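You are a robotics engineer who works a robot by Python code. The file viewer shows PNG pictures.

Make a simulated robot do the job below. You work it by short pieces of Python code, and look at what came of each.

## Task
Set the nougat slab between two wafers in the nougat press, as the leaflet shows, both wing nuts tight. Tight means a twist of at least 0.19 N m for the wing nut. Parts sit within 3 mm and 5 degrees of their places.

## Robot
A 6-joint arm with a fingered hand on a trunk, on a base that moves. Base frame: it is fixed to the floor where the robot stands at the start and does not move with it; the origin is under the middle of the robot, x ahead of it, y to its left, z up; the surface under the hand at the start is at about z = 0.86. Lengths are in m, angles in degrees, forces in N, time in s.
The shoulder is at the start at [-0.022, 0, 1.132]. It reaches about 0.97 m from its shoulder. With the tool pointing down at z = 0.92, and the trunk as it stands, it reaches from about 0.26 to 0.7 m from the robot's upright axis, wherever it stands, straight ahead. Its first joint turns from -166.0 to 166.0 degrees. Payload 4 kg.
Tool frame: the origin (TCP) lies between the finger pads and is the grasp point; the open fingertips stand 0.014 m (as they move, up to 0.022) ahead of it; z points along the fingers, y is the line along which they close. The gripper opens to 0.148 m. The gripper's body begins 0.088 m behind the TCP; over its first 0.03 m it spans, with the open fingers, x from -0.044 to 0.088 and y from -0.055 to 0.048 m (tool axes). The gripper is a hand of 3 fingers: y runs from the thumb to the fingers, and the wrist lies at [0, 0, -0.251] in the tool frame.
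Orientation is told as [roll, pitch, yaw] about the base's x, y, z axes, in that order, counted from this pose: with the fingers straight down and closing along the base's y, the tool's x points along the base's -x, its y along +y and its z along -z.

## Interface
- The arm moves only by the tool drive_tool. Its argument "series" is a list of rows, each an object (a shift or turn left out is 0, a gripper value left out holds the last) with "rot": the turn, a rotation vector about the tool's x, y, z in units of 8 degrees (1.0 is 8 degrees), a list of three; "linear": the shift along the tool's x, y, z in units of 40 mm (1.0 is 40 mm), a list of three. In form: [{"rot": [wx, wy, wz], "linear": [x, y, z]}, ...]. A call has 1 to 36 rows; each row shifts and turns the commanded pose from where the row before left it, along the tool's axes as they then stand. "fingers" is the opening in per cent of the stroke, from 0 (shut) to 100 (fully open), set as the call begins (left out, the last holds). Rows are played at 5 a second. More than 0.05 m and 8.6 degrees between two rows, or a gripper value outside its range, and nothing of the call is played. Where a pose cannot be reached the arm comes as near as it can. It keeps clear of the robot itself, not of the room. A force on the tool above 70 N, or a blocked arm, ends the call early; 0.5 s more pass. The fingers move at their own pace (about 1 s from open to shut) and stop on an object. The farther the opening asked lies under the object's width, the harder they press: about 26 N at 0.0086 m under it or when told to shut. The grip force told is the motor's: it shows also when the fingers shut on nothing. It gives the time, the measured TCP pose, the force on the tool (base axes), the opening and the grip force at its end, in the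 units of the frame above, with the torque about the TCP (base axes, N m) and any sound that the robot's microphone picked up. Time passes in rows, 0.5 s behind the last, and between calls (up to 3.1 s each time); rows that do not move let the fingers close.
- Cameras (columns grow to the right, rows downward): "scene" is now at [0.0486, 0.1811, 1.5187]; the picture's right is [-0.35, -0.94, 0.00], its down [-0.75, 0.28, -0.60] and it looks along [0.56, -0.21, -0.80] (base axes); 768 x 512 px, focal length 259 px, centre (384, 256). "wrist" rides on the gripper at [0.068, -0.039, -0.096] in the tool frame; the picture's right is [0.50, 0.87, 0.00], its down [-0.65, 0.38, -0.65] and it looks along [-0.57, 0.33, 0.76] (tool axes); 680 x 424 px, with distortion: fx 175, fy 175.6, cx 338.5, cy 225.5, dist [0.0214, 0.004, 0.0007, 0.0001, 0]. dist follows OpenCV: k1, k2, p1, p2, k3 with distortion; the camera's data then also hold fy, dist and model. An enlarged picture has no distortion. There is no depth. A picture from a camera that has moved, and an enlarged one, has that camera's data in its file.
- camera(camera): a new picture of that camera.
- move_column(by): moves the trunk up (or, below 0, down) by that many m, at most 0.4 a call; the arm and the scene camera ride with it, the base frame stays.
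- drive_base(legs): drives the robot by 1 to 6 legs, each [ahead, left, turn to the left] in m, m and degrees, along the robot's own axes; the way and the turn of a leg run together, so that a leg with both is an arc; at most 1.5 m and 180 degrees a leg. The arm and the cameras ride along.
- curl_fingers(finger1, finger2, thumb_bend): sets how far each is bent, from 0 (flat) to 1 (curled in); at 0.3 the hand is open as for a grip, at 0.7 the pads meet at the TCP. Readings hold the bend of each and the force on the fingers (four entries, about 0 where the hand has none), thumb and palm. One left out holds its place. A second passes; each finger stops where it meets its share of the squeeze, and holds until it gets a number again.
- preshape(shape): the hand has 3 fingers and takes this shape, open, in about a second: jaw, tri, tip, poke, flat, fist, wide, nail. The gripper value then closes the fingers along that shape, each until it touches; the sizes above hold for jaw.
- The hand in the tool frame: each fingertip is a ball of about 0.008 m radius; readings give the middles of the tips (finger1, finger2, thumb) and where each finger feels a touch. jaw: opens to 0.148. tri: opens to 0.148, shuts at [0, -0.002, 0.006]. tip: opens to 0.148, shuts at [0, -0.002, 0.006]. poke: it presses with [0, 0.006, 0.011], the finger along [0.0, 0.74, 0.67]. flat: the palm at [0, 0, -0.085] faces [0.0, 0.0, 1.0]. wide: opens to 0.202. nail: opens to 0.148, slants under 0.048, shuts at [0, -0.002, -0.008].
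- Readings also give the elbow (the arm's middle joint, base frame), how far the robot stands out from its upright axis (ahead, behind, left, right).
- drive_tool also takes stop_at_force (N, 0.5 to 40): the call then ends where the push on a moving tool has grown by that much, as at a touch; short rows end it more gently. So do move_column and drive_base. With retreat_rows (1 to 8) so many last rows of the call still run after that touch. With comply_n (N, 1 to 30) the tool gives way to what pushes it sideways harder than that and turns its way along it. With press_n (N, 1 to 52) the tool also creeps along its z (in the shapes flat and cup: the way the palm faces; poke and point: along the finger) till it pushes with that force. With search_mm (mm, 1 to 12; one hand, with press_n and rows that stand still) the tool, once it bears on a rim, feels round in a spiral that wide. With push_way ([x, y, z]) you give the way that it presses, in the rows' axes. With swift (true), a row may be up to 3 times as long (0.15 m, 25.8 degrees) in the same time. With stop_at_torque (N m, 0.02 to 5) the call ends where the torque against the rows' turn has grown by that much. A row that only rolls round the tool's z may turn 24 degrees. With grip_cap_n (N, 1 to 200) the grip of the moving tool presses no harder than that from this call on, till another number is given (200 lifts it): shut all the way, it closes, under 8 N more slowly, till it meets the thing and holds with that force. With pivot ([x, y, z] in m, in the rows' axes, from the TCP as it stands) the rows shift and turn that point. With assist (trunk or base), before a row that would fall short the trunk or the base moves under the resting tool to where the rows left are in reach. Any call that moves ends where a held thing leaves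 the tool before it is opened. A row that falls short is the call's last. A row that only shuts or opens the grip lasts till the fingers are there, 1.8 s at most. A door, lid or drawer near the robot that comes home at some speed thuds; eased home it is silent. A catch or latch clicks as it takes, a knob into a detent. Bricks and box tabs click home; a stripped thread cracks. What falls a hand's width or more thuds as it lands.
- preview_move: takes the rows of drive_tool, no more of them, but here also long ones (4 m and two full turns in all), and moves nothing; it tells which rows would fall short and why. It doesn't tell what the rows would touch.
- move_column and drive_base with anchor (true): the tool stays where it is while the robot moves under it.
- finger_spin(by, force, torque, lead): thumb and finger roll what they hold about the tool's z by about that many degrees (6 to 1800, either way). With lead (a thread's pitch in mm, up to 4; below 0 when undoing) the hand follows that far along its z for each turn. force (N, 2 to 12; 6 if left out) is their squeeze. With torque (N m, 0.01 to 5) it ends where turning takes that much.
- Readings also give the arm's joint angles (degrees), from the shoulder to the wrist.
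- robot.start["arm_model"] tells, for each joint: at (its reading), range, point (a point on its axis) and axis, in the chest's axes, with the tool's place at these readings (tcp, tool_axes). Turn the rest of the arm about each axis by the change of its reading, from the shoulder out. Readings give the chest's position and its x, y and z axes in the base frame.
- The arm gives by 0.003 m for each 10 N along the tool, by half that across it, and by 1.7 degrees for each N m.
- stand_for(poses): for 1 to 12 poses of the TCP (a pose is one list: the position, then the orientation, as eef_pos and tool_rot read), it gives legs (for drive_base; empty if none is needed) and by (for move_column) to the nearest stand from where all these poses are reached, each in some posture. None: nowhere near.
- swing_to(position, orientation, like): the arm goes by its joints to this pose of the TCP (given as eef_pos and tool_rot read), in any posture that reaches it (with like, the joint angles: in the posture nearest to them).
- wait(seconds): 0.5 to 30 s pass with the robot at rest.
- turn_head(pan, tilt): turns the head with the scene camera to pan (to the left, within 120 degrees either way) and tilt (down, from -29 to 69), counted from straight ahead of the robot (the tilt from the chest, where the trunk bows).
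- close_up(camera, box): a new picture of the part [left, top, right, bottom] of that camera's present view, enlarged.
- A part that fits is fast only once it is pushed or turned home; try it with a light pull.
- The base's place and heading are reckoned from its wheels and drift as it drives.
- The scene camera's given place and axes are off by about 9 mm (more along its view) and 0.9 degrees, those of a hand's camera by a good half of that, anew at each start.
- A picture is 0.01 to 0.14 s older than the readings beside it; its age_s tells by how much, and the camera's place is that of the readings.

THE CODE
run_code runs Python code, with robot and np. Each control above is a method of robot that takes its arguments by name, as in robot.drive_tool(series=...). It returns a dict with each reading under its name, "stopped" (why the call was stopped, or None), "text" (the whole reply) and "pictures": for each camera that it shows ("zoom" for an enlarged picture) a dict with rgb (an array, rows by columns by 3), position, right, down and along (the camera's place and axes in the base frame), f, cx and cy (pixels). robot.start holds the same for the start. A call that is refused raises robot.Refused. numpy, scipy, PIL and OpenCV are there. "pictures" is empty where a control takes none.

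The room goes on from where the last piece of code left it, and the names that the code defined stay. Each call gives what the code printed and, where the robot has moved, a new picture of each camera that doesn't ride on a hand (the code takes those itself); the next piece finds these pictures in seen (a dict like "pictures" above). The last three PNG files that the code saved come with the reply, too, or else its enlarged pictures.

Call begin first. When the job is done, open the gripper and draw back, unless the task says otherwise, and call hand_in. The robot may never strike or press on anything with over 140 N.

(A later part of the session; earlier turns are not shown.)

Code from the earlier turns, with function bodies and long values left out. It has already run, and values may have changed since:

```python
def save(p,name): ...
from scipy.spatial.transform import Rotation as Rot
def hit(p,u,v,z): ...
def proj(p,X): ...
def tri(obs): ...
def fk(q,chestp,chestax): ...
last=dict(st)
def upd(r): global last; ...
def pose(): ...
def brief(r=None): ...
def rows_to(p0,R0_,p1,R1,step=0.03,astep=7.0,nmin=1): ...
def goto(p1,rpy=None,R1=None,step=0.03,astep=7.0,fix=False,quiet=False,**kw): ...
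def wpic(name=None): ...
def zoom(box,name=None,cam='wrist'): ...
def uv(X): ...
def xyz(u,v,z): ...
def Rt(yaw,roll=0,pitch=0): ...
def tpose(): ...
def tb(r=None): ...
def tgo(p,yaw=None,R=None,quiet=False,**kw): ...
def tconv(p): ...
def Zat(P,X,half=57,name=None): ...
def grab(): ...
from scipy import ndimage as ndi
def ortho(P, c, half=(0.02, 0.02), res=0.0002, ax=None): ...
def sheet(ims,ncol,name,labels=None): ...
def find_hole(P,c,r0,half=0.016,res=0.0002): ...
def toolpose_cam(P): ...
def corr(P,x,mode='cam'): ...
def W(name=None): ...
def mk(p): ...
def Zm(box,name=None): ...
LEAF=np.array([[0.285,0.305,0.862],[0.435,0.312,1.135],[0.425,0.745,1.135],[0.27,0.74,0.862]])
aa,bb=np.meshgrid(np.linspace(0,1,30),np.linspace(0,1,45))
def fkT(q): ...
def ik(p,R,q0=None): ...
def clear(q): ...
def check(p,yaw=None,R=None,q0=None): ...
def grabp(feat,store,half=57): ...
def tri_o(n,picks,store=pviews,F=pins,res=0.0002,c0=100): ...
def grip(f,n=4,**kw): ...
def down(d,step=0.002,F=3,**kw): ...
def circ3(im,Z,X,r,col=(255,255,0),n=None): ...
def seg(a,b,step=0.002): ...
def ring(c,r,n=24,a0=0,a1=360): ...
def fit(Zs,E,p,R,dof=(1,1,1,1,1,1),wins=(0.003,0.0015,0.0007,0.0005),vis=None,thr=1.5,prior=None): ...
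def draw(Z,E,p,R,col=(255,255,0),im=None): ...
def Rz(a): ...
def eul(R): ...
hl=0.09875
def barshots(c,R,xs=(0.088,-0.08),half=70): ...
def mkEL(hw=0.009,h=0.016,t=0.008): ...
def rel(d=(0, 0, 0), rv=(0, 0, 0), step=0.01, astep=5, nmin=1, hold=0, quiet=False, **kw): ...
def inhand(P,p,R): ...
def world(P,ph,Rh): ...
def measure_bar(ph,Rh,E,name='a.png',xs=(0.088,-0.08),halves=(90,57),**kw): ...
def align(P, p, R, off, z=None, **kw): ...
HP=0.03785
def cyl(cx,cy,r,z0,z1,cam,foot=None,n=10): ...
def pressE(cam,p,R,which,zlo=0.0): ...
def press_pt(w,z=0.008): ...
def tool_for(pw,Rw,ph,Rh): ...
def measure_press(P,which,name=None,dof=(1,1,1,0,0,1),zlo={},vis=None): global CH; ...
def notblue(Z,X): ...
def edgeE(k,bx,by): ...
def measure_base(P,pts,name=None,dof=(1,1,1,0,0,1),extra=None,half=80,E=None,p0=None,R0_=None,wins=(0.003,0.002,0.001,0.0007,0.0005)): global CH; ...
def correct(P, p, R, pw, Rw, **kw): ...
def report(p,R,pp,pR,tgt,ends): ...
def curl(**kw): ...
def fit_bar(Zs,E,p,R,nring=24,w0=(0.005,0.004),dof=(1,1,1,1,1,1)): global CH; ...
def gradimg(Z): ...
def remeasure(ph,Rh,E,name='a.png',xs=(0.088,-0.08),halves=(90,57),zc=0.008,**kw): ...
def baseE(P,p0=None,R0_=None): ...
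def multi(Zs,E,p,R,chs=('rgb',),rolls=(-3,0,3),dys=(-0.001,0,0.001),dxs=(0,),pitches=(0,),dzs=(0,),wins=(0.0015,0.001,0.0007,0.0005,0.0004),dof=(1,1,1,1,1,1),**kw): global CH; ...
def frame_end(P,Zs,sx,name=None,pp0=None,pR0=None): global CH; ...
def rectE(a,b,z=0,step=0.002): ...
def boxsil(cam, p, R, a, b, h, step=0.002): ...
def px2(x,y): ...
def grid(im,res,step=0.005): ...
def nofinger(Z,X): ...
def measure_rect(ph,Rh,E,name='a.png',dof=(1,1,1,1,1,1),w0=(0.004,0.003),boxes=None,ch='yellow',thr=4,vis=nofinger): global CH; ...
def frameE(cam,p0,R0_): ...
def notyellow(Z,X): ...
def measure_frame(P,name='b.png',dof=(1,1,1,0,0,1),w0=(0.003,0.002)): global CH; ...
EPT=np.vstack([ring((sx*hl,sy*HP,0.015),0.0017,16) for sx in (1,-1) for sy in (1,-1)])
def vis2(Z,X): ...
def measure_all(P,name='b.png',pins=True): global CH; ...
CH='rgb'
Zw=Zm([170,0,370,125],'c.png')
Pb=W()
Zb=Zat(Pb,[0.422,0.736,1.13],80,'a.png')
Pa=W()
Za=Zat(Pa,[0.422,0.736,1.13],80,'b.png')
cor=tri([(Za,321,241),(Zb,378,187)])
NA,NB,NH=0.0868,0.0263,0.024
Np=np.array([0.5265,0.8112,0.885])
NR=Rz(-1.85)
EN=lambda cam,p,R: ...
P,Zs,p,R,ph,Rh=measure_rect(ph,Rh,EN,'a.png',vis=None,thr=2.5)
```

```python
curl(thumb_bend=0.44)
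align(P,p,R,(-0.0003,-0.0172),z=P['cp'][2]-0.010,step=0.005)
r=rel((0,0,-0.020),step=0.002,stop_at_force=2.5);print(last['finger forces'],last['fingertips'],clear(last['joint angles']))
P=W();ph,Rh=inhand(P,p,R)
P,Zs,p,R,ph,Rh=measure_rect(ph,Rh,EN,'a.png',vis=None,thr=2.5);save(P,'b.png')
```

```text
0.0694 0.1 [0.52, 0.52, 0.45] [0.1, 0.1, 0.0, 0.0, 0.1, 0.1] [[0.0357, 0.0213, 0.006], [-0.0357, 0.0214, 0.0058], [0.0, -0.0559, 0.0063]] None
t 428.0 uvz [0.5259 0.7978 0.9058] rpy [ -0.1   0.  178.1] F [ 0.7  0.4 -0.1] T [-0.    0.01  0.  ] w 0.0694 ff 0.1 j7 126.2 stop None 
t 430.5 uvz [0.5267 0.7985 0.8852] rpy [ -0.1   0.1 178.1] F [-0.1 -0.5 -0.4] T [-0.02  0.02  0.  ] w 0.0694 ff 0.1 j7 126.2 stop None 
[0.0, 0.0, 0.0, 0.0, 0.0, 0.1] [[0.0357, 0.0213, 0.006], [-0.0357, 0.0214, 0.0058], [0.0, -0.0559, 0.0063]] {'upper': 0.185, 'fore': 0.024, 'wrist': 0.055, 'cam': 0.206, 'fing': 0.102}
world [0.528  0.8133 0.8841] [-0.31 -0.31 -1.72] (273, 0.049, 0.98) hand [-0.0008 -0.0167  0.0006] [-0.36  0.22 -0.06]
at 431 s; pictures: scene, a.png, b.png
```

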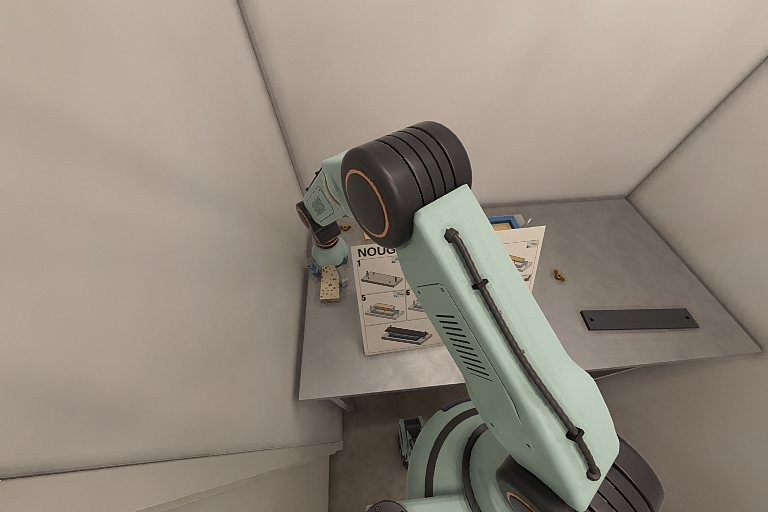

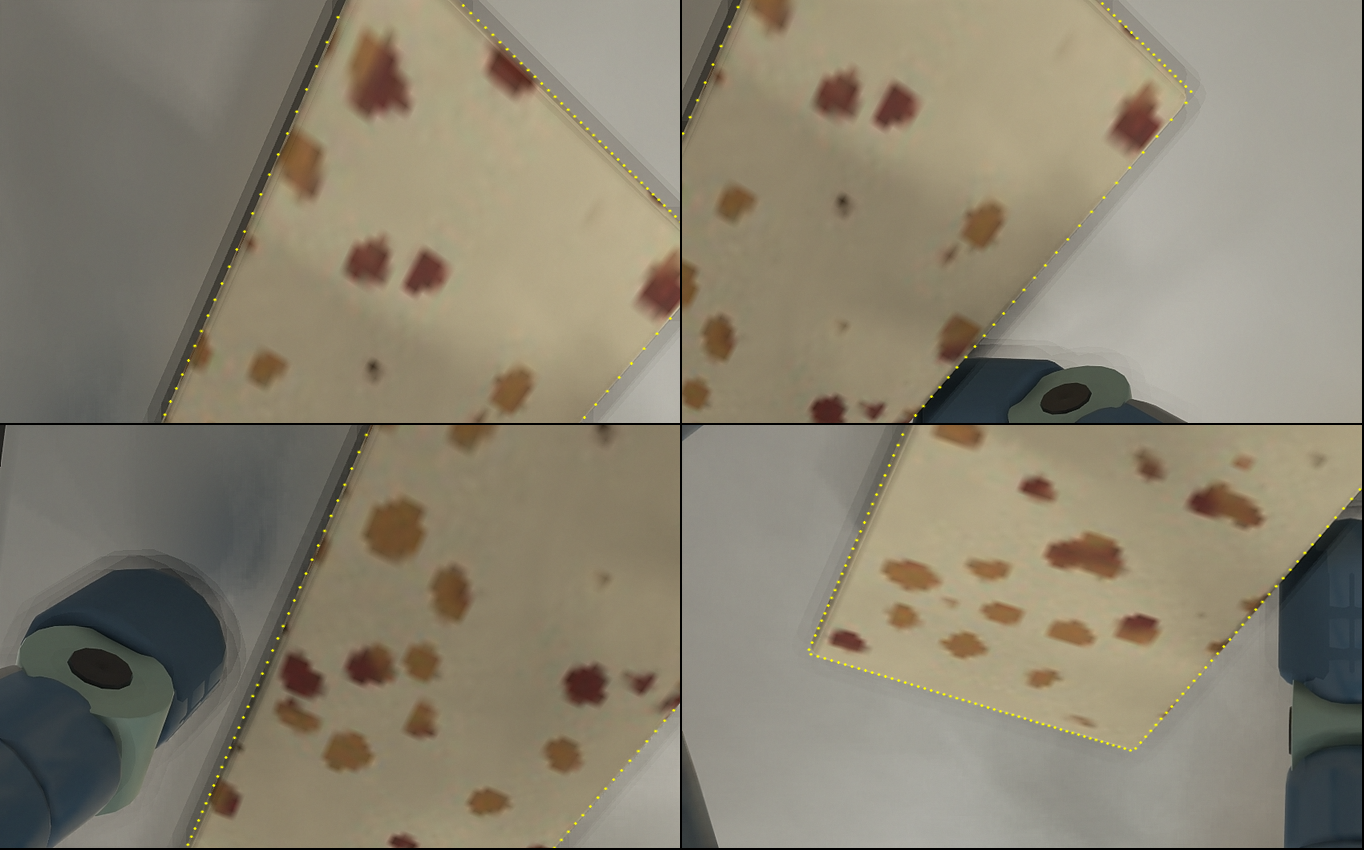

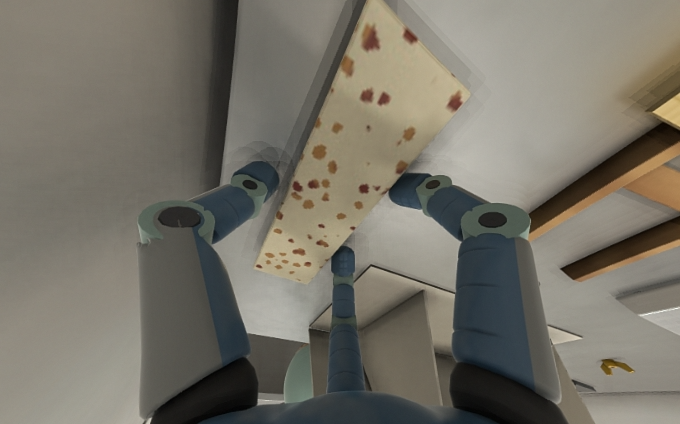

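```python
align(P,p,R,(-0.0008,-0.013),z=P['cp'][2]-0.001,step=0.002,hold=1)
for b in (0.475,0.495,0.51,0.525,0.54):
    r=curl(thumb_bend=b)
    if r['finger forces'][4]>6: break
r=rel((0,0,0.008),step=0.002,hold=4);print(r['finger forces'],r['fingertips'],r['mean force'])
ph=np.array([-0.0008,-0.009,0.0]);Rh=np.diag([1.,-1,-1])
P,Zs,p,R,ph,Rh=measure_rect(ph,Rh,EN,'a.png',vis=None,thr=2.5)
```

```text
t 431.4 uvz [0.5265 0.8009 0.8836] rpy [  0.3  -0.2 178.1] F [ 0.6 -1.4  0. ] T [-0.02 -0.04  0.05] w 0.07 ff 0.2 j7 126.6 stop None 
0.0657 0.1 [0.52, 0.52, 0.47] [0.4, 0.3, 0.0, 0.0, 0.0, 0.1] [[0.0357, 0.0213, 0.006], [-0.0357, 0.0214, 0.0058], [-0.0003, -0.0508, 0.0065]] [[0.0359, 0.0147, 0.0061], [-0.0357, 0.0139, 0.0053], None]
0.0625 0.5 [0.52, 0.52, 0.49] [0.4, 0.5, 0.0, 0.0, 0.4, 0.1] [[0.0357, 0.0213, 0.006], [-0.0357, 0.0214, 0.0058], [0.0008, -0.0488, 0.0062]] [[0.0366, 0.0146, 0.0068], [-0.0358, 0.014, 0.0054], None]
0.0601 5.2 [0.51, 0.51, 0.51] [2.3, 2.3, 0.0, 0.1, 5.4, 0.0] [[0.0357, 0.024, 0.0062], [-0.0361, 0.0241, 0.0055], [0.0, -0.0435, 0.0059]] [[0.036, 0.0167, 0.0055], [-0.0358, 0.0172, 0.006], [0.0, -0.0375, 0.0062]]
0.0601 5.3 [0.51, 0.51, 0.52] [2.4, 2.4, 0.1, 0.0, 5.5, 0.1] [[0.0357, 0.024, 0.0062], [-0.0361, 0.0241, 0.0055], [-0.0005, -0.0413, 0.0064]] [[0.0365, 0.0173, 0.0061], [-0.0354, 0.0177, 0.0059], [-0.0001, -0.0363, 0.0071]]
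0.0598 7.3 [0.51, 0.51, 0.53] [3.3, 3.2, 0.0, 0.0, 7.6, 0.1] [[0.0359, 0.0254, 0.0059], [-0.0356, 0.0254, 0.0054], [0.0002, -0.0409, 0.0061]] [[0.0356, 0.0195, 0.0065], [-0.0358, 0.0191, 0.0064], [0.0001, -0.0351, 0.0057]]
t 437.8 uvz [0.5256 0.8012 0.8912] rpy [  0.3  -0.2 178.1] F [-0.4  0.1 -2.8] T [-0.02 -0.01 -0.02] w 0.0598 ff 7.1 j7 126.6 stop None 
[3.6, 3.5, 0.1, 0.0, 7.2, 0.0] [[0.0359, 0.0254, 0.0059], [-0.0356, 0.0254, 0.0054], [-0.0004, -0.0399, 0.0067]] [-0.26, -0.18, -2.42]
world [0.5241 0.8096 0.8912] [ 0.06 -0.08 -1.76] (290, 0.034, 0.96) hand [-0.0009 -0.0083  0.0003] [ 0.4   0.4  -0.09]
at 438 s; pictures: scene, a.png
```

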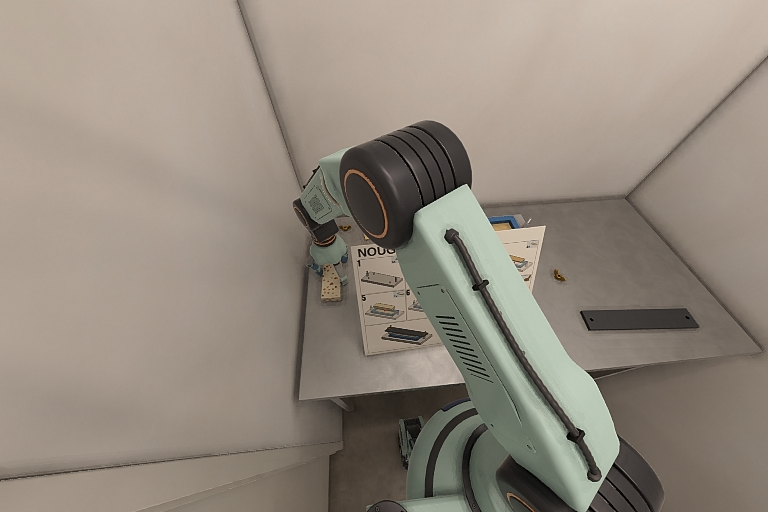

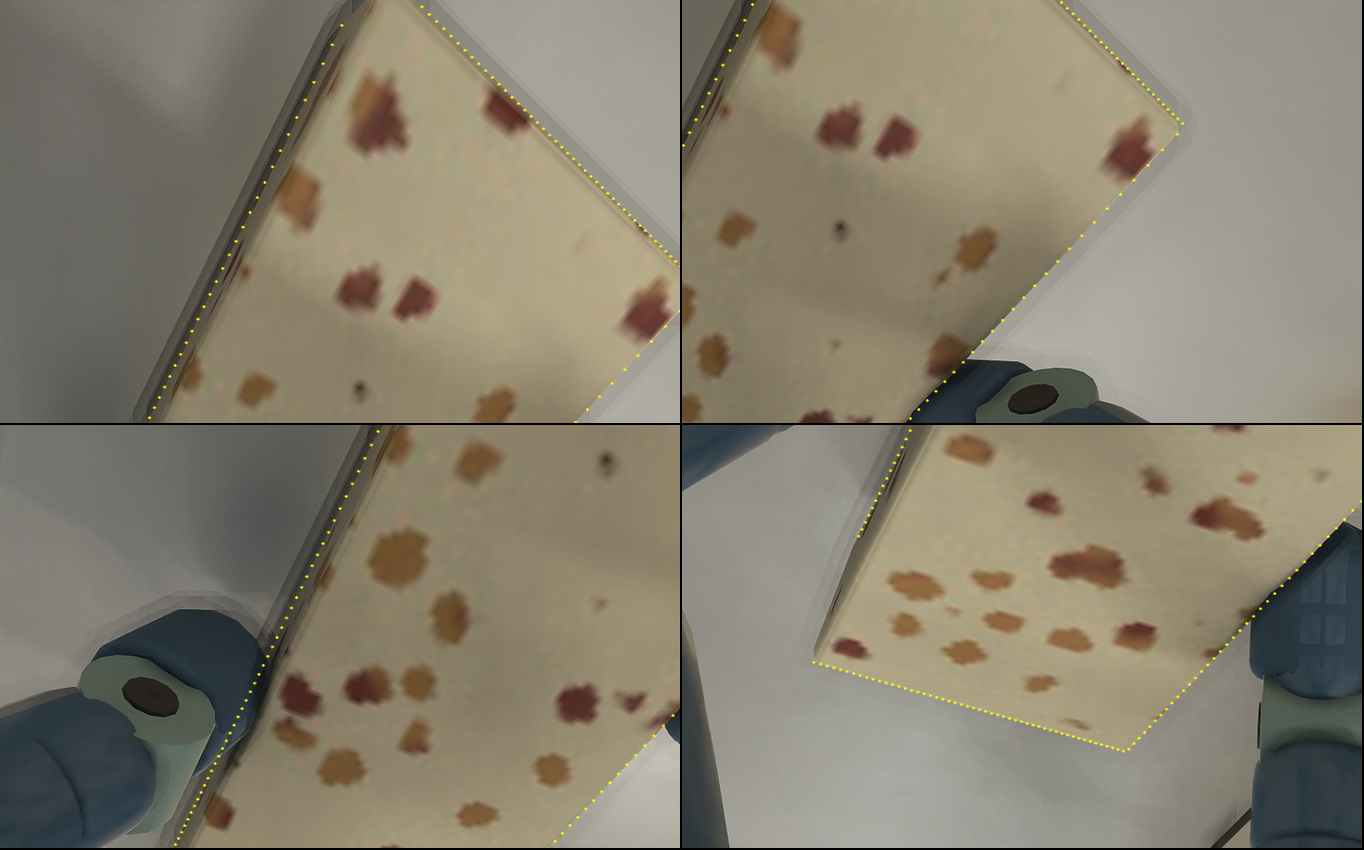

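```python
NK=dict(vis=None,thr=2.5)
rel((0.02,-0.005,0.05),step=0.008)
tgo([0.60,0.74,0.975],yaw=-182,step=0.012);upd(robot.wait(seconds=0.5));print(last['finger forces'])
P,Zs,p,R,ph,Rh=measure_rect(ph,Rh,EN,None,**NK)
tgo([0.62,0.62,0.975],yaw=-89.5,step=0.012,astep=5);upd(robot.wait(seconds=0.5));print(last['finger forces'])
P,Zs,p,R,ph,Rh=measure_rect(ph,Rh,EN,'a.png',**NK)
```

```text
t 439.7 uvz [0.5455 0.7958 0.9413] rpy [  0.2  -0.2 178.1] F [ 0.1 -0.7 -1. ] T [-0.04 -0.02 -0.01] w 0.0598 ff 6.8 j7 124.6 stop None 
t 441.8 uvz [0.6019 0.7395 0.9756] rpy [  0.3  -0.2 178.1] F [-0.8  0.1 -2.7] T [-0.01 -0.    0.03] w 0.0598 ff 7.5 j7 116.9 stop None 
[3.5, 3.5, 0.0, 0.0, 7.2, 0.0]
world [0.6006 0.7462 0.9751] [ 0.07 -0.13 -1.71] (294, 0.035, 0.95) hand [-0.0009 -0.0082  0.0004] [ 0.4   0.45 -0.1 ]
t 446.5 uvz [0.6199 0.6209 0.9724] rpy [  0.1   0.2 -89.4] F [ 0.1  0.6 -2.9] T [ 0.02 -0.02  0.03] w 0.0599 ff 7.3 j7 12.2 stop None 
[3.5, 3.4, 0.0, 0.0, 7.1, 0.0]
world [0.6114 0.6188 0.9719] [ 0.48 -0.68 90.54] (289, 0.034, 0.95) hand [-0.0009 -0.0082  0.0006] [ 0.59  0.53 -0.09]
at 447 s; pictures: scene, a.png
```

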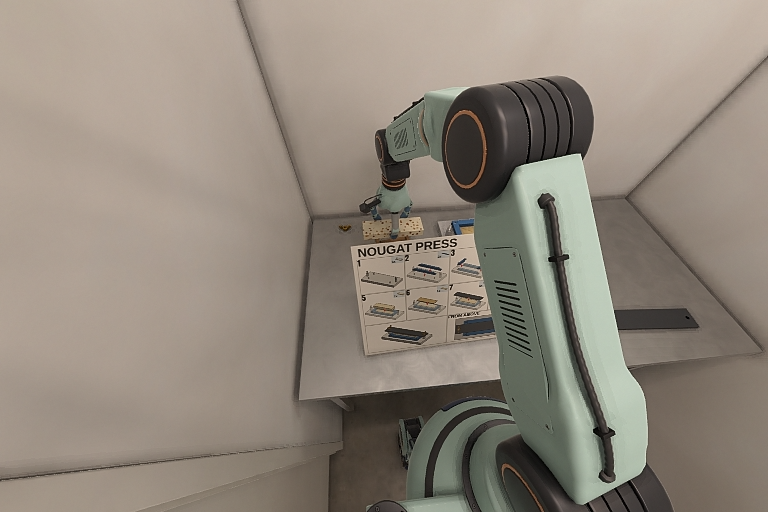

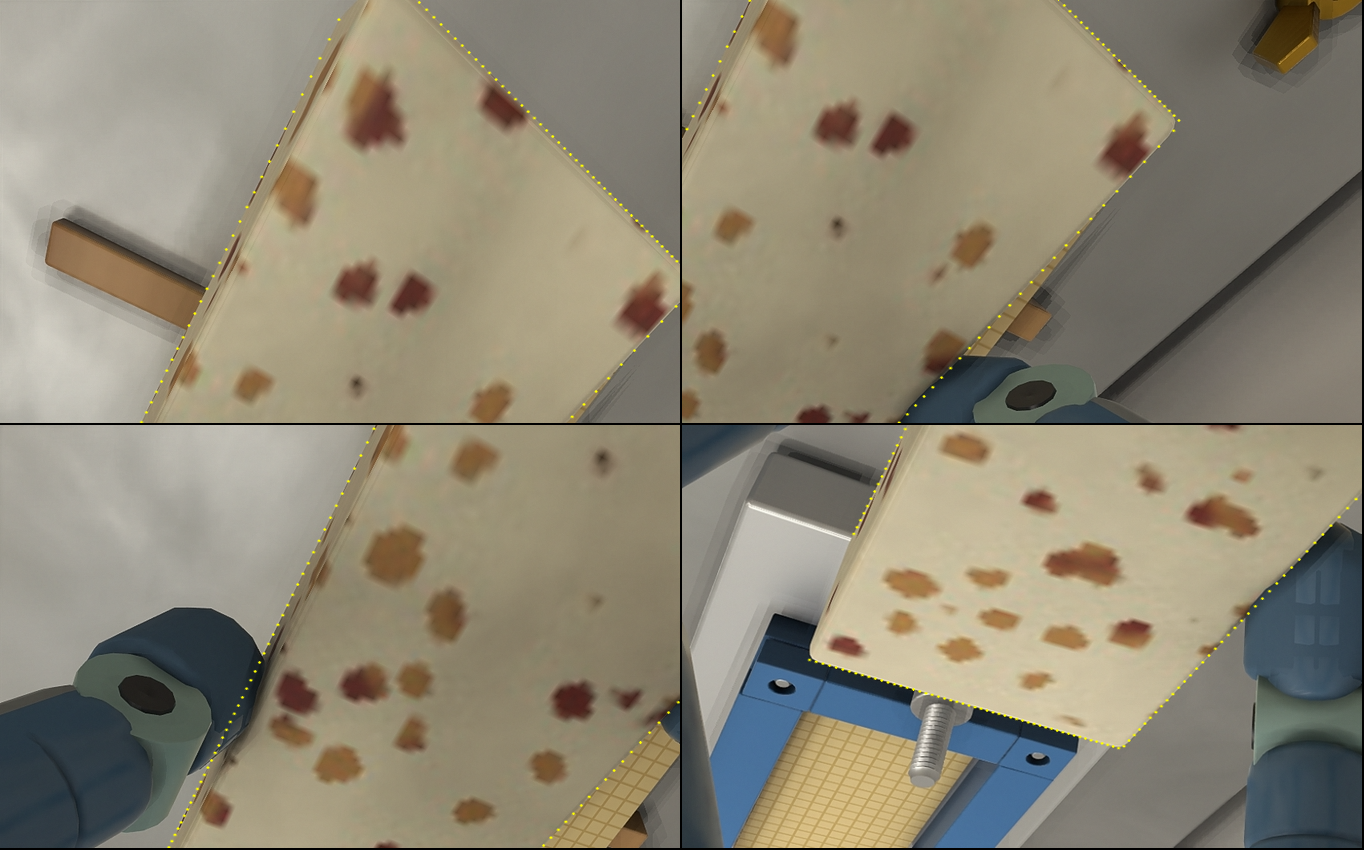

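```python
PP=np.array([0.6301,0.2994,0.8831]);PR=Rz(90.55)
rel((0,0,0.008))
tp,tR=tool_for(PP+PR@np.array([0,0,0.097]),PR,ph,Rh)
tgo(tp,R=tR,step=0.012)
tp,tR=tool_for(PP+PR@np.array([0,0,0.045]),PR,ph,Rh)
tgo(tp,R=tR,step=0.007);upd(robot.wait(seconds=0.5));print(last['finger forces'])
P,Zs,p,R,ph,Rh=measure_rect(ph,Rh,EN,'a.png',**NK)
def notyellow(Z,X):
    if '_ny' not in Z:
        f=Z['rgb'].astype(np.float32);y=(f[...,0]-f[...,2])>24
        Z['_ny']=~ndi.binary_dilation(ndi.binary_opening(y,iterations=2),iterations=6)
    a=proj(Z,X);H,Wd=Z['_ny'].shape
    return Z['_ny'][np.clip(a[:,1],0,H-1).astype(int),np.clip(a[:,0],0,Wd-1).astype(int)]
pp,pR=measure_all(P)
TN=np.array([0,0.0003,0.0264]);TG=(TN,np.eye(3));ENDS=[(NA,0,-NH),(-NA,0,-NH)]
report(p,R,pp,pR,TG,ENDS)
```

```text
t 447.7 uvz [0.6189 0.6205 0.98  ] rpy [  0.1   0.2 -89.6] F [-0.4 -0.2 -2.2] T [ 0.02 -0.01  0.  ] w 0.0599 ff 7.0 j7 12.4 stop None 
t 453.6 uvz [0.6366 0.2993 0.9822] rpy [  0.5  -0.4 -89.7] F [-0.5 -0.9 -1.9] T [ 0.02 -0.04  0.02] w 0.0599 ff 6.9 j7 -19.5 stop None 
t 455.6 uvz [0.6401 0.3001 0.9293] rpy [  0.6  -0.8 -89.7] F [ 1.2 -0.2 -1.8] T [ 0.   -0.03  0.  ] w 0.0599 ff 6.9 j7 -18.6 stop None 
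[3.5, 3.5, 0.0, 0.0, 6.9, 0.0]
world [0.6339 0.2996 0.9271] [ 0.52  1.87 89.5 ] (275, 0.068, 0.79) hand [ 0.0003 -0.0068  0.0025] [ 1.06 -1.1   0.9 ]
base [0.631  0.2985 0.8841] [ 0.    0.   90.61] (172, 0.041, 0.95)
{'N': (np.float64(0.74), 98, 1.0), 'NR': (np.float64(-0.67), 11, 0.45), 'L': (np.float64(-0.85), 31, 1.0), 'R': (np.float64(0.99), 33, 1.0)}
in press [ 1.  -3.2 16.5] [ 0.52  1.87 -1.1 ] [array([ 0.2, -4.6, 13.7]), array([ 0.3, -1.3, 19.4])]
at 456 s; pictures: scene, a.png, b.png
```

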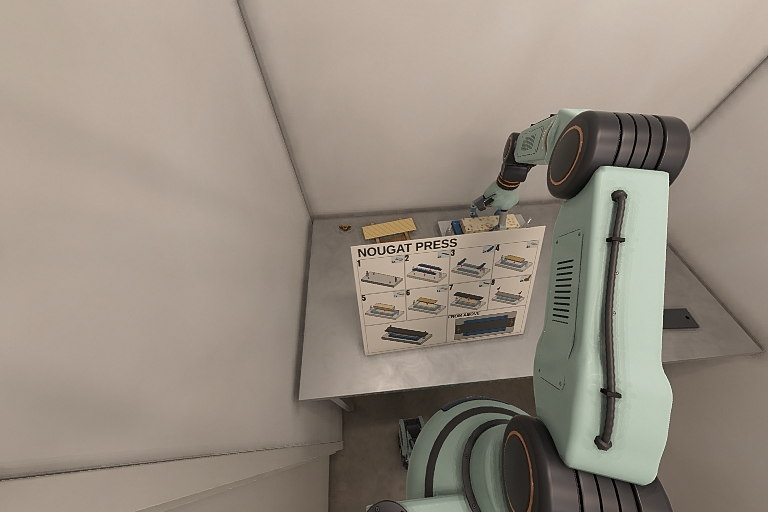

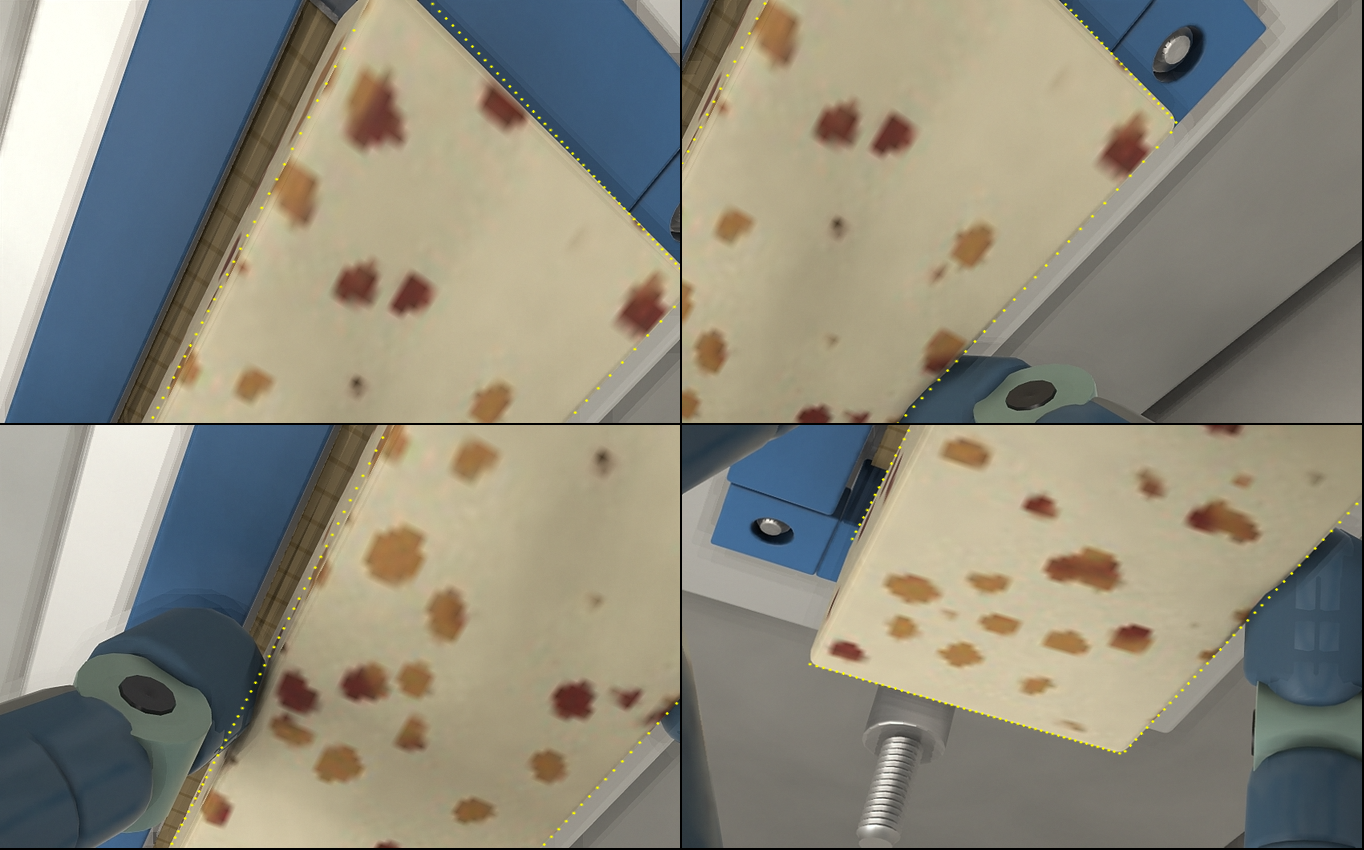

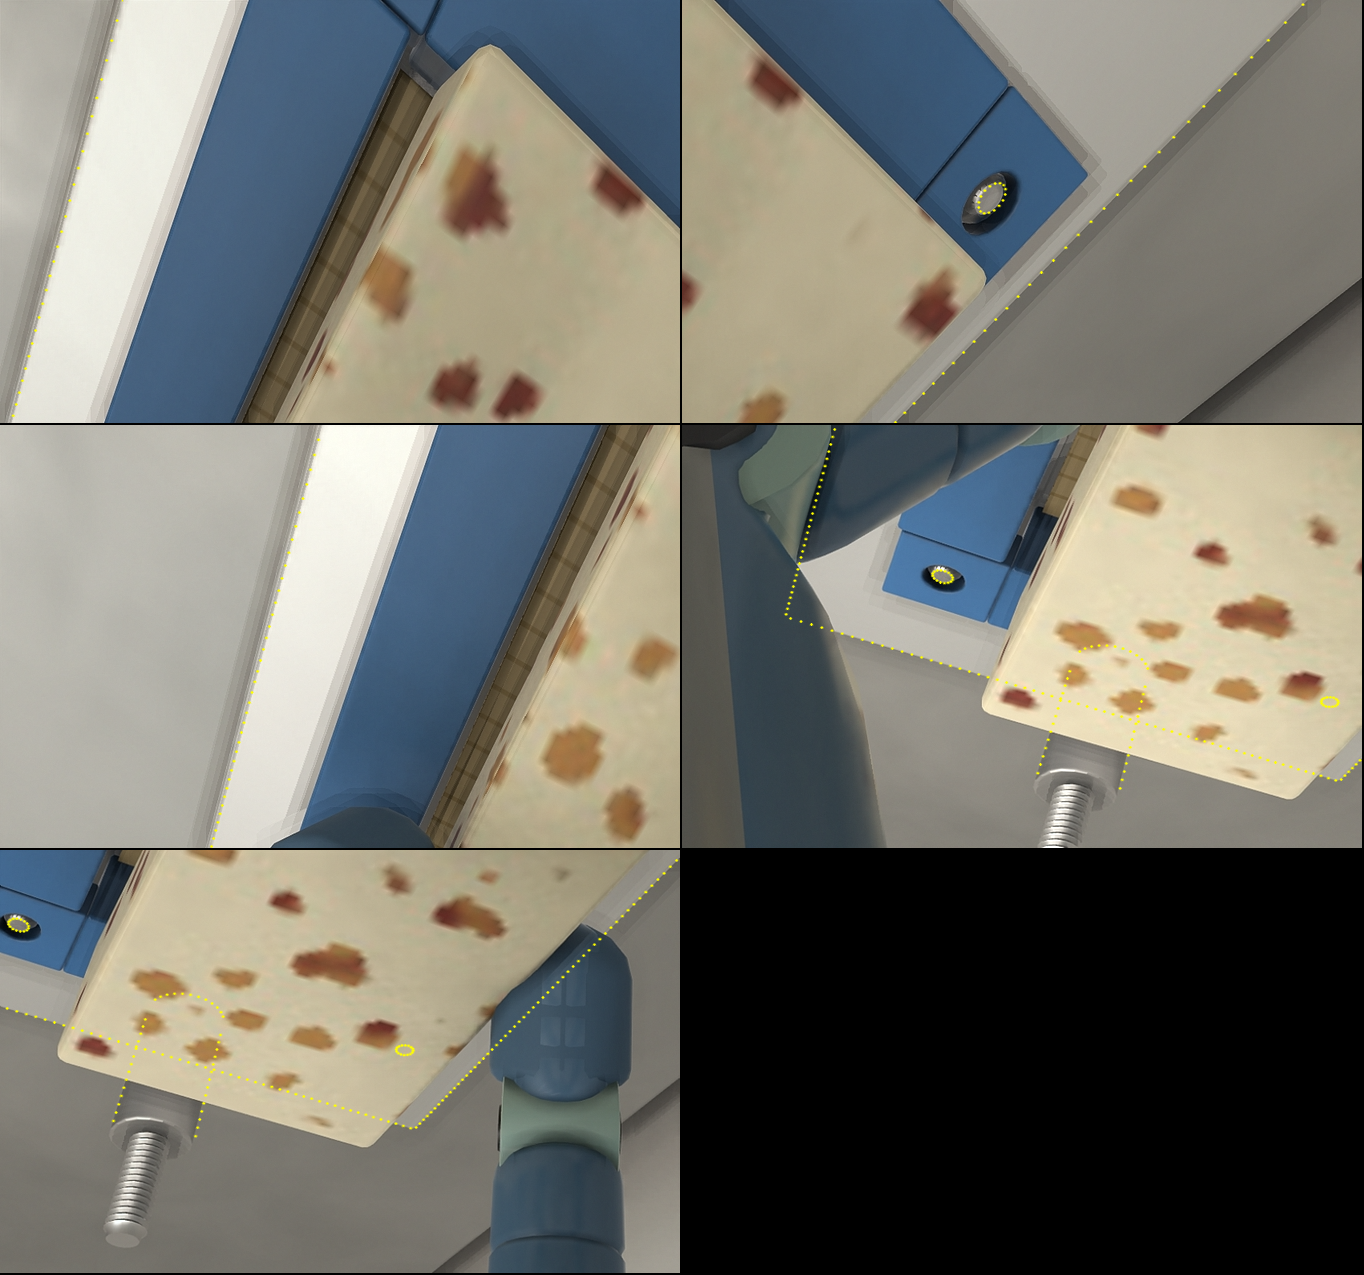

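```python
ph=np.array([-0.0009,-0.0082,0.0006]);Rh=Rot.from_euler('xyz',[0.55,0.45,-0.09],degrees=True).as_matrix()@np.diag([1.,-1,-1])
def press_now(P):
    global CH
    pp,pR=measure_all(P,None)
    Zs=[Zat(P,pp+pR@np.array(x),57) for x in [(hl,-HP,0.015),(-hl,HP,0.015)]]
    CH='rgb';p3,R3,q=fit(Zs,EPT,pp,pR,dof=(1,1,1,0,0,1),wins=(0.0008,0.0005,0.0003),vis=notyellow);print('pins',p3,eul(R3),q)
    return pp,pR,p3,R3
p,R=world(P,ph,Rh);pp,pR,p3,R3=press_now(P);report(p,R,pp,pR,TG,ENDS);report(p,R,p3,R3,TG,ENDS)
correct(P,p,R,(pp+p3)/2+pR@(TN+[0,0,0.0165]),pR,step=0.003,hold=2)
P=W('a.png');p,R=world(P,ph,Rh);pp,pR,p3,R3=press_now(P);report(p,R,pp,pR,TG,ENDS);report(p,R,p3,R3,TG,ENDS)
```

```text
base [0.631  0.2985 0.8841] [ 0.    0.   90.61] (172, 0.042, 0.95)
{'N': (np.float64(0.74), 98, 1.0), 'NR': (np.float64(-0.91), 12, 0.5), 'L': (np.float64(-0.85), 31, 1.0), 'R': (np.float64(0.98), 33, 1.0)}
pins [0.6309 0.2983 0.8839] [ 0.    0.   90.62] (31, 0.101, 0.97)
in press [-0.2 -1.8 18.4] [ 0.02  0.33 -0.1 ] [array([-0.3, -1.9, 17.9]), array([-0.3, -1.6, 19. ])]
in press [ 0.  -1.9 18.7] [ 0.02  0.33 -0.11] [array([-0.1, -2.1, 18.2]), array([-0.1, -1.8, 19.2])]
t 456.7 uvz [0.6374 0.3009 0.9259] rpy [  0.5  -0.3 -89.6] F [-1.   0.4 -2.2] T [ 0.03 -0.02  0.  ] w 0.0599 ff 7.0 j7 -19.3 stop None 
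base [0.6293 0.3011 0.8821] [ 0.    0.   90.42] (181, 0.059, 0.99)
{'N': (np.float64(0.77), 93, 1.0), 'NR': (np.float64(0.48), 18, 0.67), 'F': (np.float64(0.12), 20, 1.0), 'FR': (np.float64(0.96), 11, 0.18), 'L': (np.float64(-1.27), 27, 1.0), 'R': (np.float64(0.74), 30, 1.0)}
pins [0.6292 0.3005 0.8818] [ 0.    0.   90.46] (31, 0.113, 1.0)
in press [-0.5  0.2 15.5] [-0.03 -0.28 -0.04] [array([-0.4,  0.1, 15.9]), array([-0.4,  0.2, 15. ])]
in press [ 0.1  0.1 15.8] [-0.03 -0.28 -0.07] [array([ 0.2, -0. , 16.2]), array([ 0.2,  0.2, 15.4])]
at 457 s; pictures: scene, a.png
```

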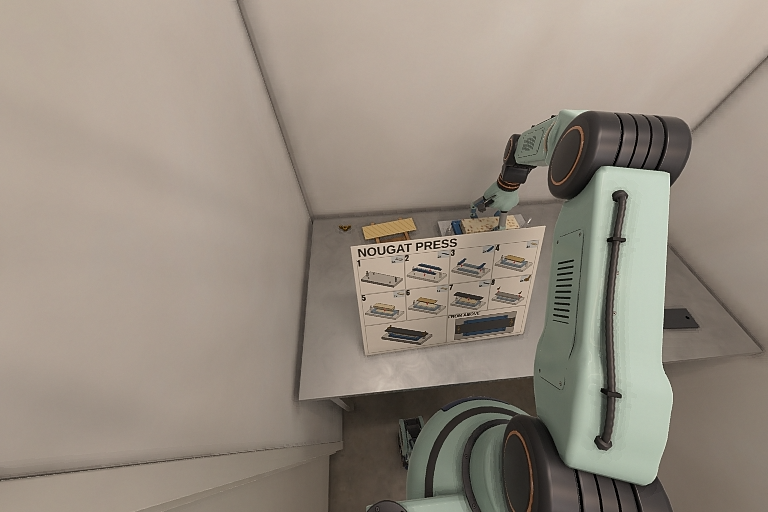

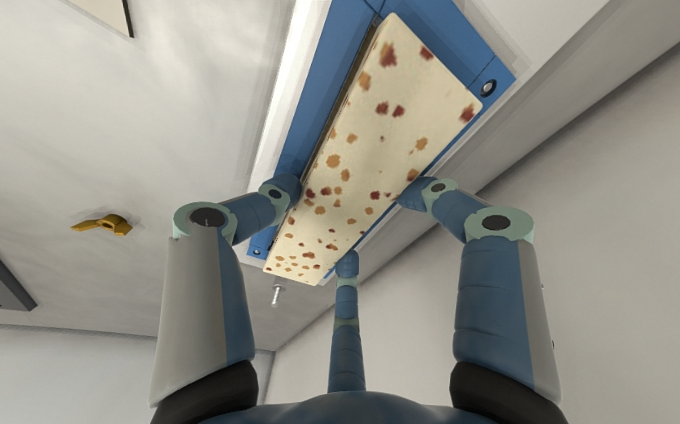

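```python
rel((0.001,0,0),(0,0,0),hold=1)
r=rel((0,0,-0.0098),step=0.0012,stop_at_force=2.5);print(r['finger forces'])
r=upd(robot.wait(seconds=0.6));print(r['mean force'])
P=W('a.png');p,R=world(P,ph,Rh);pp,pR,p3,R3=press_now(P);report(p,R,pp,pR,TG,ENDS);report(p,R,p3,R3,TG,ENDS)
P,Zs,p,R,ph2,Rh2=measure_rect(ph,Rh,EN,'b.png',w0=None,**NK)
```

```text
t 457.3 uvz [0.6376 0.3009 0.9261] rpy [  0.5  -0.3 -89.6] F [ 0.4  0.3 -2.4] T [ 0.01 -0.03 -0.01] w 0.0599 ff 6.9 j7 -19.3 stop None 
t 459.4 uvz [0.6406 0.2991 0.9165] rpy [  0.5  -0.3 -89.6] F [ 0.1  0.5 -2.1] T [-0.01  0.    0.01] w 0.0599 ff 6.9 j7 -19.4 stop None 
[3.5, 3.5, 0.0, 0.1, 7.0, 0.0]
[0.05, 0.15, -2.59]
base [0.6305 0.3002 0.8832] [ 0.    0.   90.58] (264, 0.063, 0.91)
{'N': (np.float64(0.7), 90, 1.0), 'NR': (np.float64(0.58), 20, 0.85), 'F': (np.float64(0.11), 15, 1.0), 'FR': (np.float64(-0.05), 9, 0.89), 'L': (np.float64(-0.82), 25, 1.0), 'R': (np.float64(0.93), 38, 1.0)}
pins [0.6304 0.3    0.883 ] [ 0.    0.   90.61] (32, 0.104, 1.0)
in press [-1.  -1.7  6.5] [-0.02 -0.17 -0.09] [array([-0.9, -1.8,  6.8]), array([-0.9, -1.5,  6.3])]
in press [-0.8 -1.8  6.7] [-0.02 -0.17 -0.12] [array([-0.7, -2. ,  6.9]), array([-0.7, -1.6,  6.4])]
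world [0.6323 0.2996 0.9154] [-0.    0.22 90.18] (289, 0.052, 0.91) hand [-0.0005 -0.0077  0.0013] [0.57 0.06 0.21]
at 460 s; pictures: scene, a.png, b.png
```

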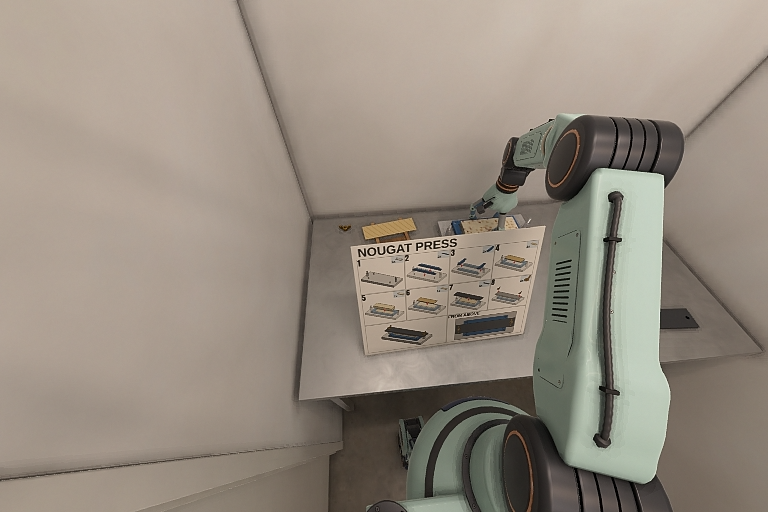

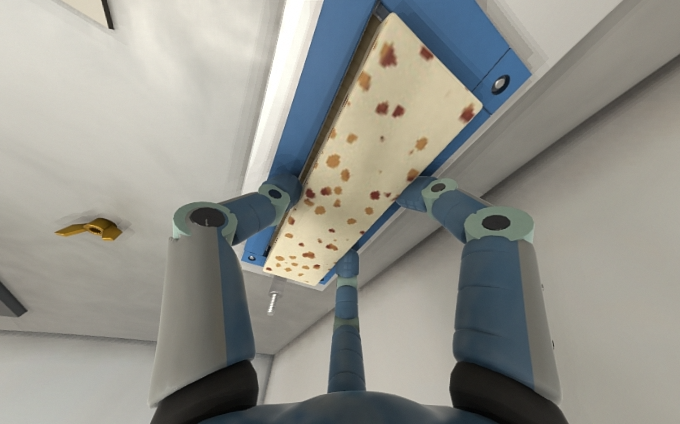

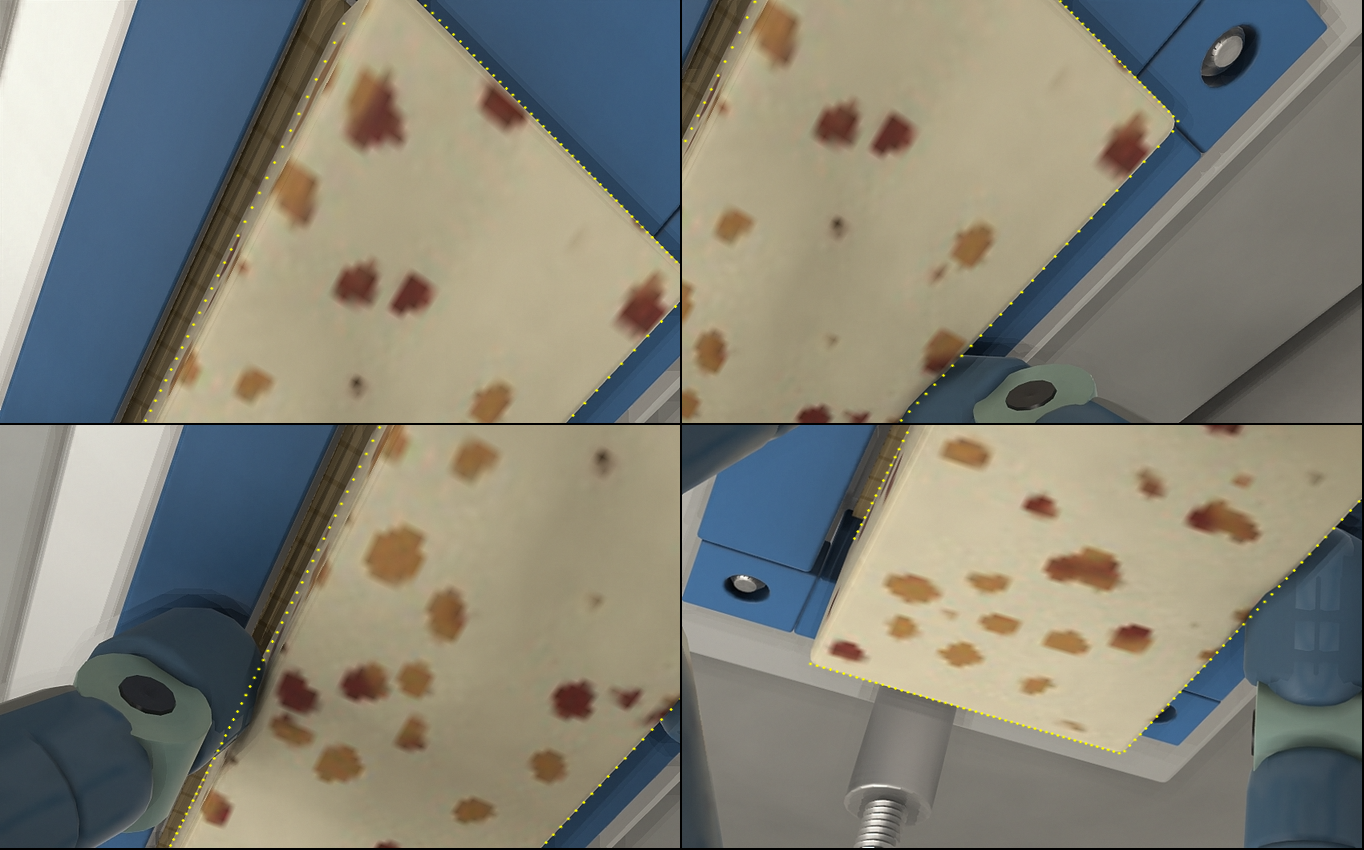

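```python
EN3=np.vstack([seg((-NA,-NB,0),(NA,-NB,0)),seg((NA,-NB,0),(NA,NB,0),0.001),seg((-NA,-NB,0),(-NA,NB,0),0.001)])
rel((0,0.0008,-0.0009),hold=2);print(last['finger forces'],last['mean force'])
def nstate():
    global P,p,R,ph,Rh
    P,Zs,p,R,ph,Rh=measure_rect(ph,Rh,EN3,'a.png',w0=(0.003,),dof=(1,1,1,0,0,1),**NK)
    pp,pR=measure_all(P,None);report(p,R,pp,pR,TG,ENDS)
nstate()
for b in (0.53,0.52,0.512):
    r=curl(thumb_bend=b)
    if r['finger forces'][4]<4.3: break
nstate()
```

```text
t 460.7 uvz [0.6402 0.3015 0.9155] rpy [  0.5  -0.3 -89.6] F [-0.1  0.  -2.5] T [-0.   -0.04  0.01] w 0.0599 ff 7.3 j7 -19.2 stop None 
[3.5, 3.6, 0.0, 0.0, 6.9, 0.0] [-0.11, 0.16, -2.17]
world [0.6302 0.2996 0.9145] [-0.12 -0.1  90.4 ] (196, 0.031, 0.97) hand [-0.0008 -0.008   0.0009] [ 0.55  0.45 -0.06]
base [0.629  0.2983 0.8832] [ 0.    0.   90.52] (252, 0.065, 0.9)
{'N': (np.float64(0.75), 90, 1.0), 'NR': (np.float64(0.65), 21, 0.95), 'F': (np.float64(0.15), 14, 1.0), 'FR': (np.float64(-0.21), 11, 1.0), 'L': (np.float64(-0.21), 26, 1.0), 'R': (np.float64(1.22), 42, 1.0)}
in press [ 1.3 -1.5  4.8] [-0.12 -0.1  -0.12] [array([ 1.4, -1.7,  5. ]), array([ 1.4, -1.4,  4.7])]
0.06 5.6 [0.51, 0.51, 0.52] [3.1, 3.1, 0.0, 0.0, 6.2, 0.1] [[0.0359, 0.0254, 0.0059], [-0.0363, 0.0251, 0.006], [-0.0002, -0.0411, 0.0054]] [[0.036, 0.0192, 0.006], [-0.0359, 0.0189, 0.0061], [-0.0007, -0.0343, 0.006]]
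0.0612 2.4 [0.51, 0.51, 0.52] [1.5, 1.5, 0.0, 0.0, 3.0, 0.1] [[0.0357, 0.023, 0.0061], [-0.0357, 0.0238, 0.0062], [-0.0001, -0.0429, 0.0057]] [[0.0361, 0.0175, 0.006], [-0.036, 0.0167, 0.0065], [0.0001, -0.0372, 0.0058]]
world [0.6277 0.2996 0.9137] [-0.14 -0.1  90.38] (209, 0.049, 0.95) hand [-0.0007 -0.0104  0.0016] [ 0.55  0.45 -0.04]
base [0.6289 0.2983 0.8832] [ 0.    0.   90.52] (260, 0.062, 0.92)
{'N': (np.float64(0.74), 90, 1.0), 'NR': (np.float64(0.67), 22, 1.0), 'F': (np.float64(0.16), 14, 1.0), 'FR': (np.float64(-0.22), 13, 0.85), 'L': (np.float64(-0.23), 26, 1.0), 'R': (np.float64(1.16), 42, 1.0)}
in press [1.3 0.9 4.1] [-0.14 -0.1  -0.14] [array([1.4, 0.7, 4.2]), array([1.4, 1.1, 3.9])]
at 463 s; pictures: scene, a.png
```

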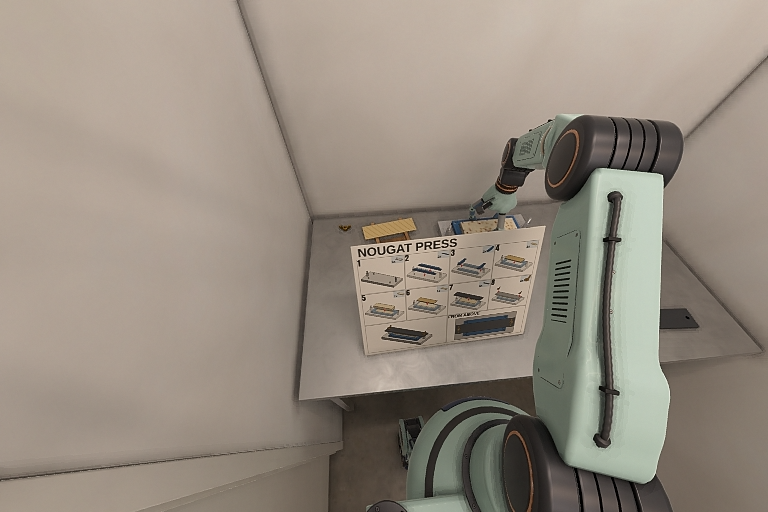

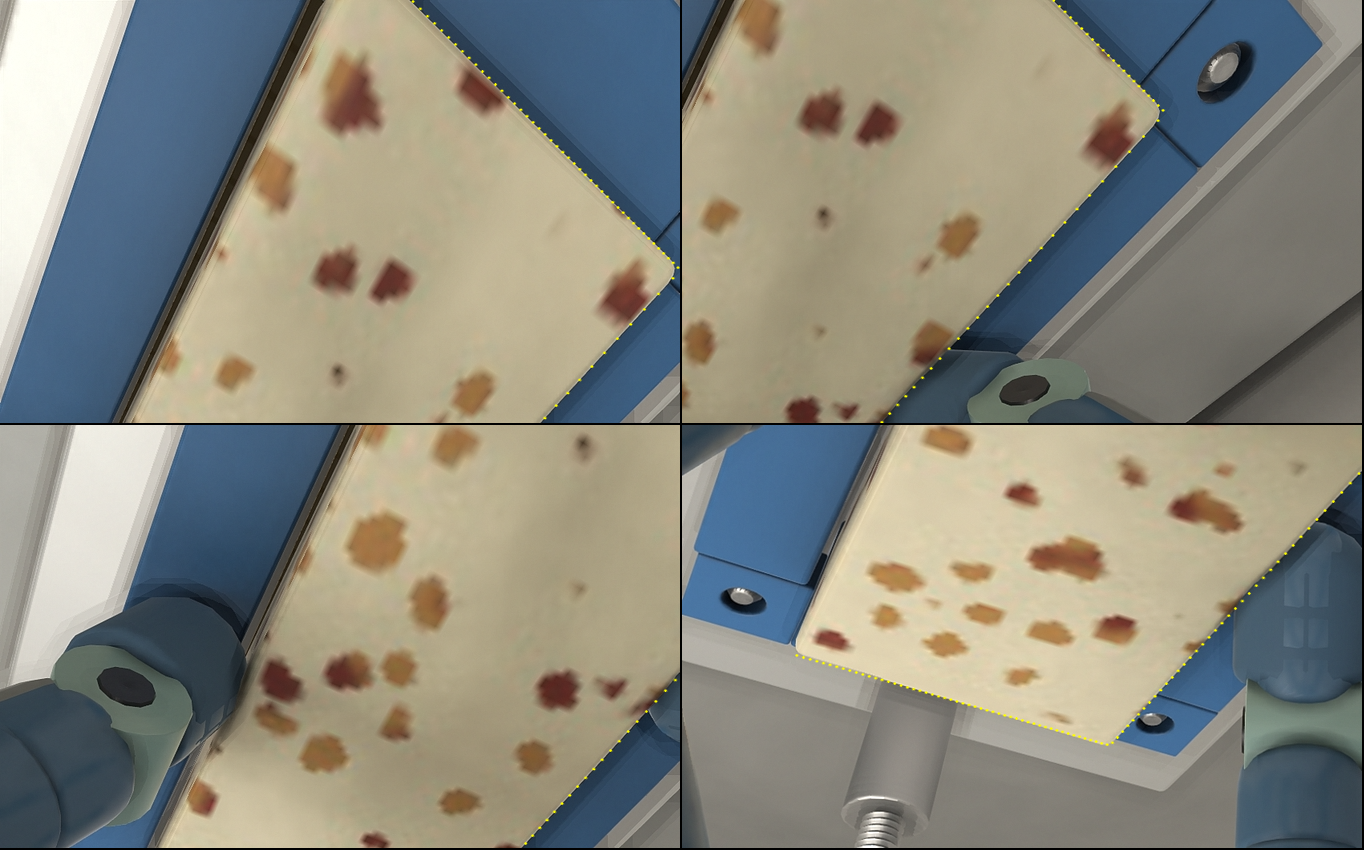

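```python
r=rel((0.0018,-0.0007,0),hold=2);print(r['finger forces'],r['mean force'])
for b in (0.517,0.514,0.511,0.508,0.505):
    r=curl(thumb_bend=b);r=upd(robot.wait(seconds=0.8));print('  ',r['mean force'],r['finger forces'],r['stopped'],[l for l in r['text'].split('\n') if 'sound' in l])
    if r['mean force'][2]>-1.0: break
nstate()
```

```text
t 463.6 uvz [0.6409 0.3019 0.9156] rpy [  0.5  -0.3 -89.6] F [-0.6 -0.1 -2.2] T [ 0.01 -0.06  0.02] w 0.0601 ff 5.0 j7 -19.2 stop None 
[2.7, 2.7, 0.0, 0.0, 5.4, 0.1] [0.13, -0.12, -2.13]
0.06 4.8 [0.51, 0.51, 0.52] [2.5, 2.4, 0.0, 0.1, 5.4, 0.1] [[0.0357, 0.023, 0.0061], [-0.0357, 0.0238, 0.0062], [0.0, -0.042, 0.0061]] [[0.0368, 0.0174, 0.0074], [-0.0365, 0.0182, 0.0076], [-0.0005, -0.0359, 0.0072]]
   [-0.06, -0.11, -0.31] [1.1, 1.1, 0.0, 0.0, 2.0, 0.1] None []
world [0.6269 0.2979 0.9146] [ 0.02 -0.2  90.5 ] (158, 0.023, 0.94) hand [-0.0018 -0.0141  0.0021] [ 0.55  0.45 -0.14]
base [0.6299 0.2992 0.8832] [ 0.    0.   90.54] (259, 0.062, 0.97)
{'N': (np.float64(0.67), 91, 1.0), 'NR': (np.float64(0.53), 21, 0.9), 'F': (np.float64(0.06), 14, 1.0), 'FR': (np.float64(-0.06), 7, 1.0), 'L': (np.float64(-0.99), 26, 1.0), 'R': (np.float64(0.94), 169, 0.99)}
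in press [-1.3  2.6  5. ] [ 0.02 -0.2  -0.04] [array([-1.2,  2.6,  5.3]), array([-1.2,  2.7,  4.7])]
at 466 s; pictures: scene, a.png
```

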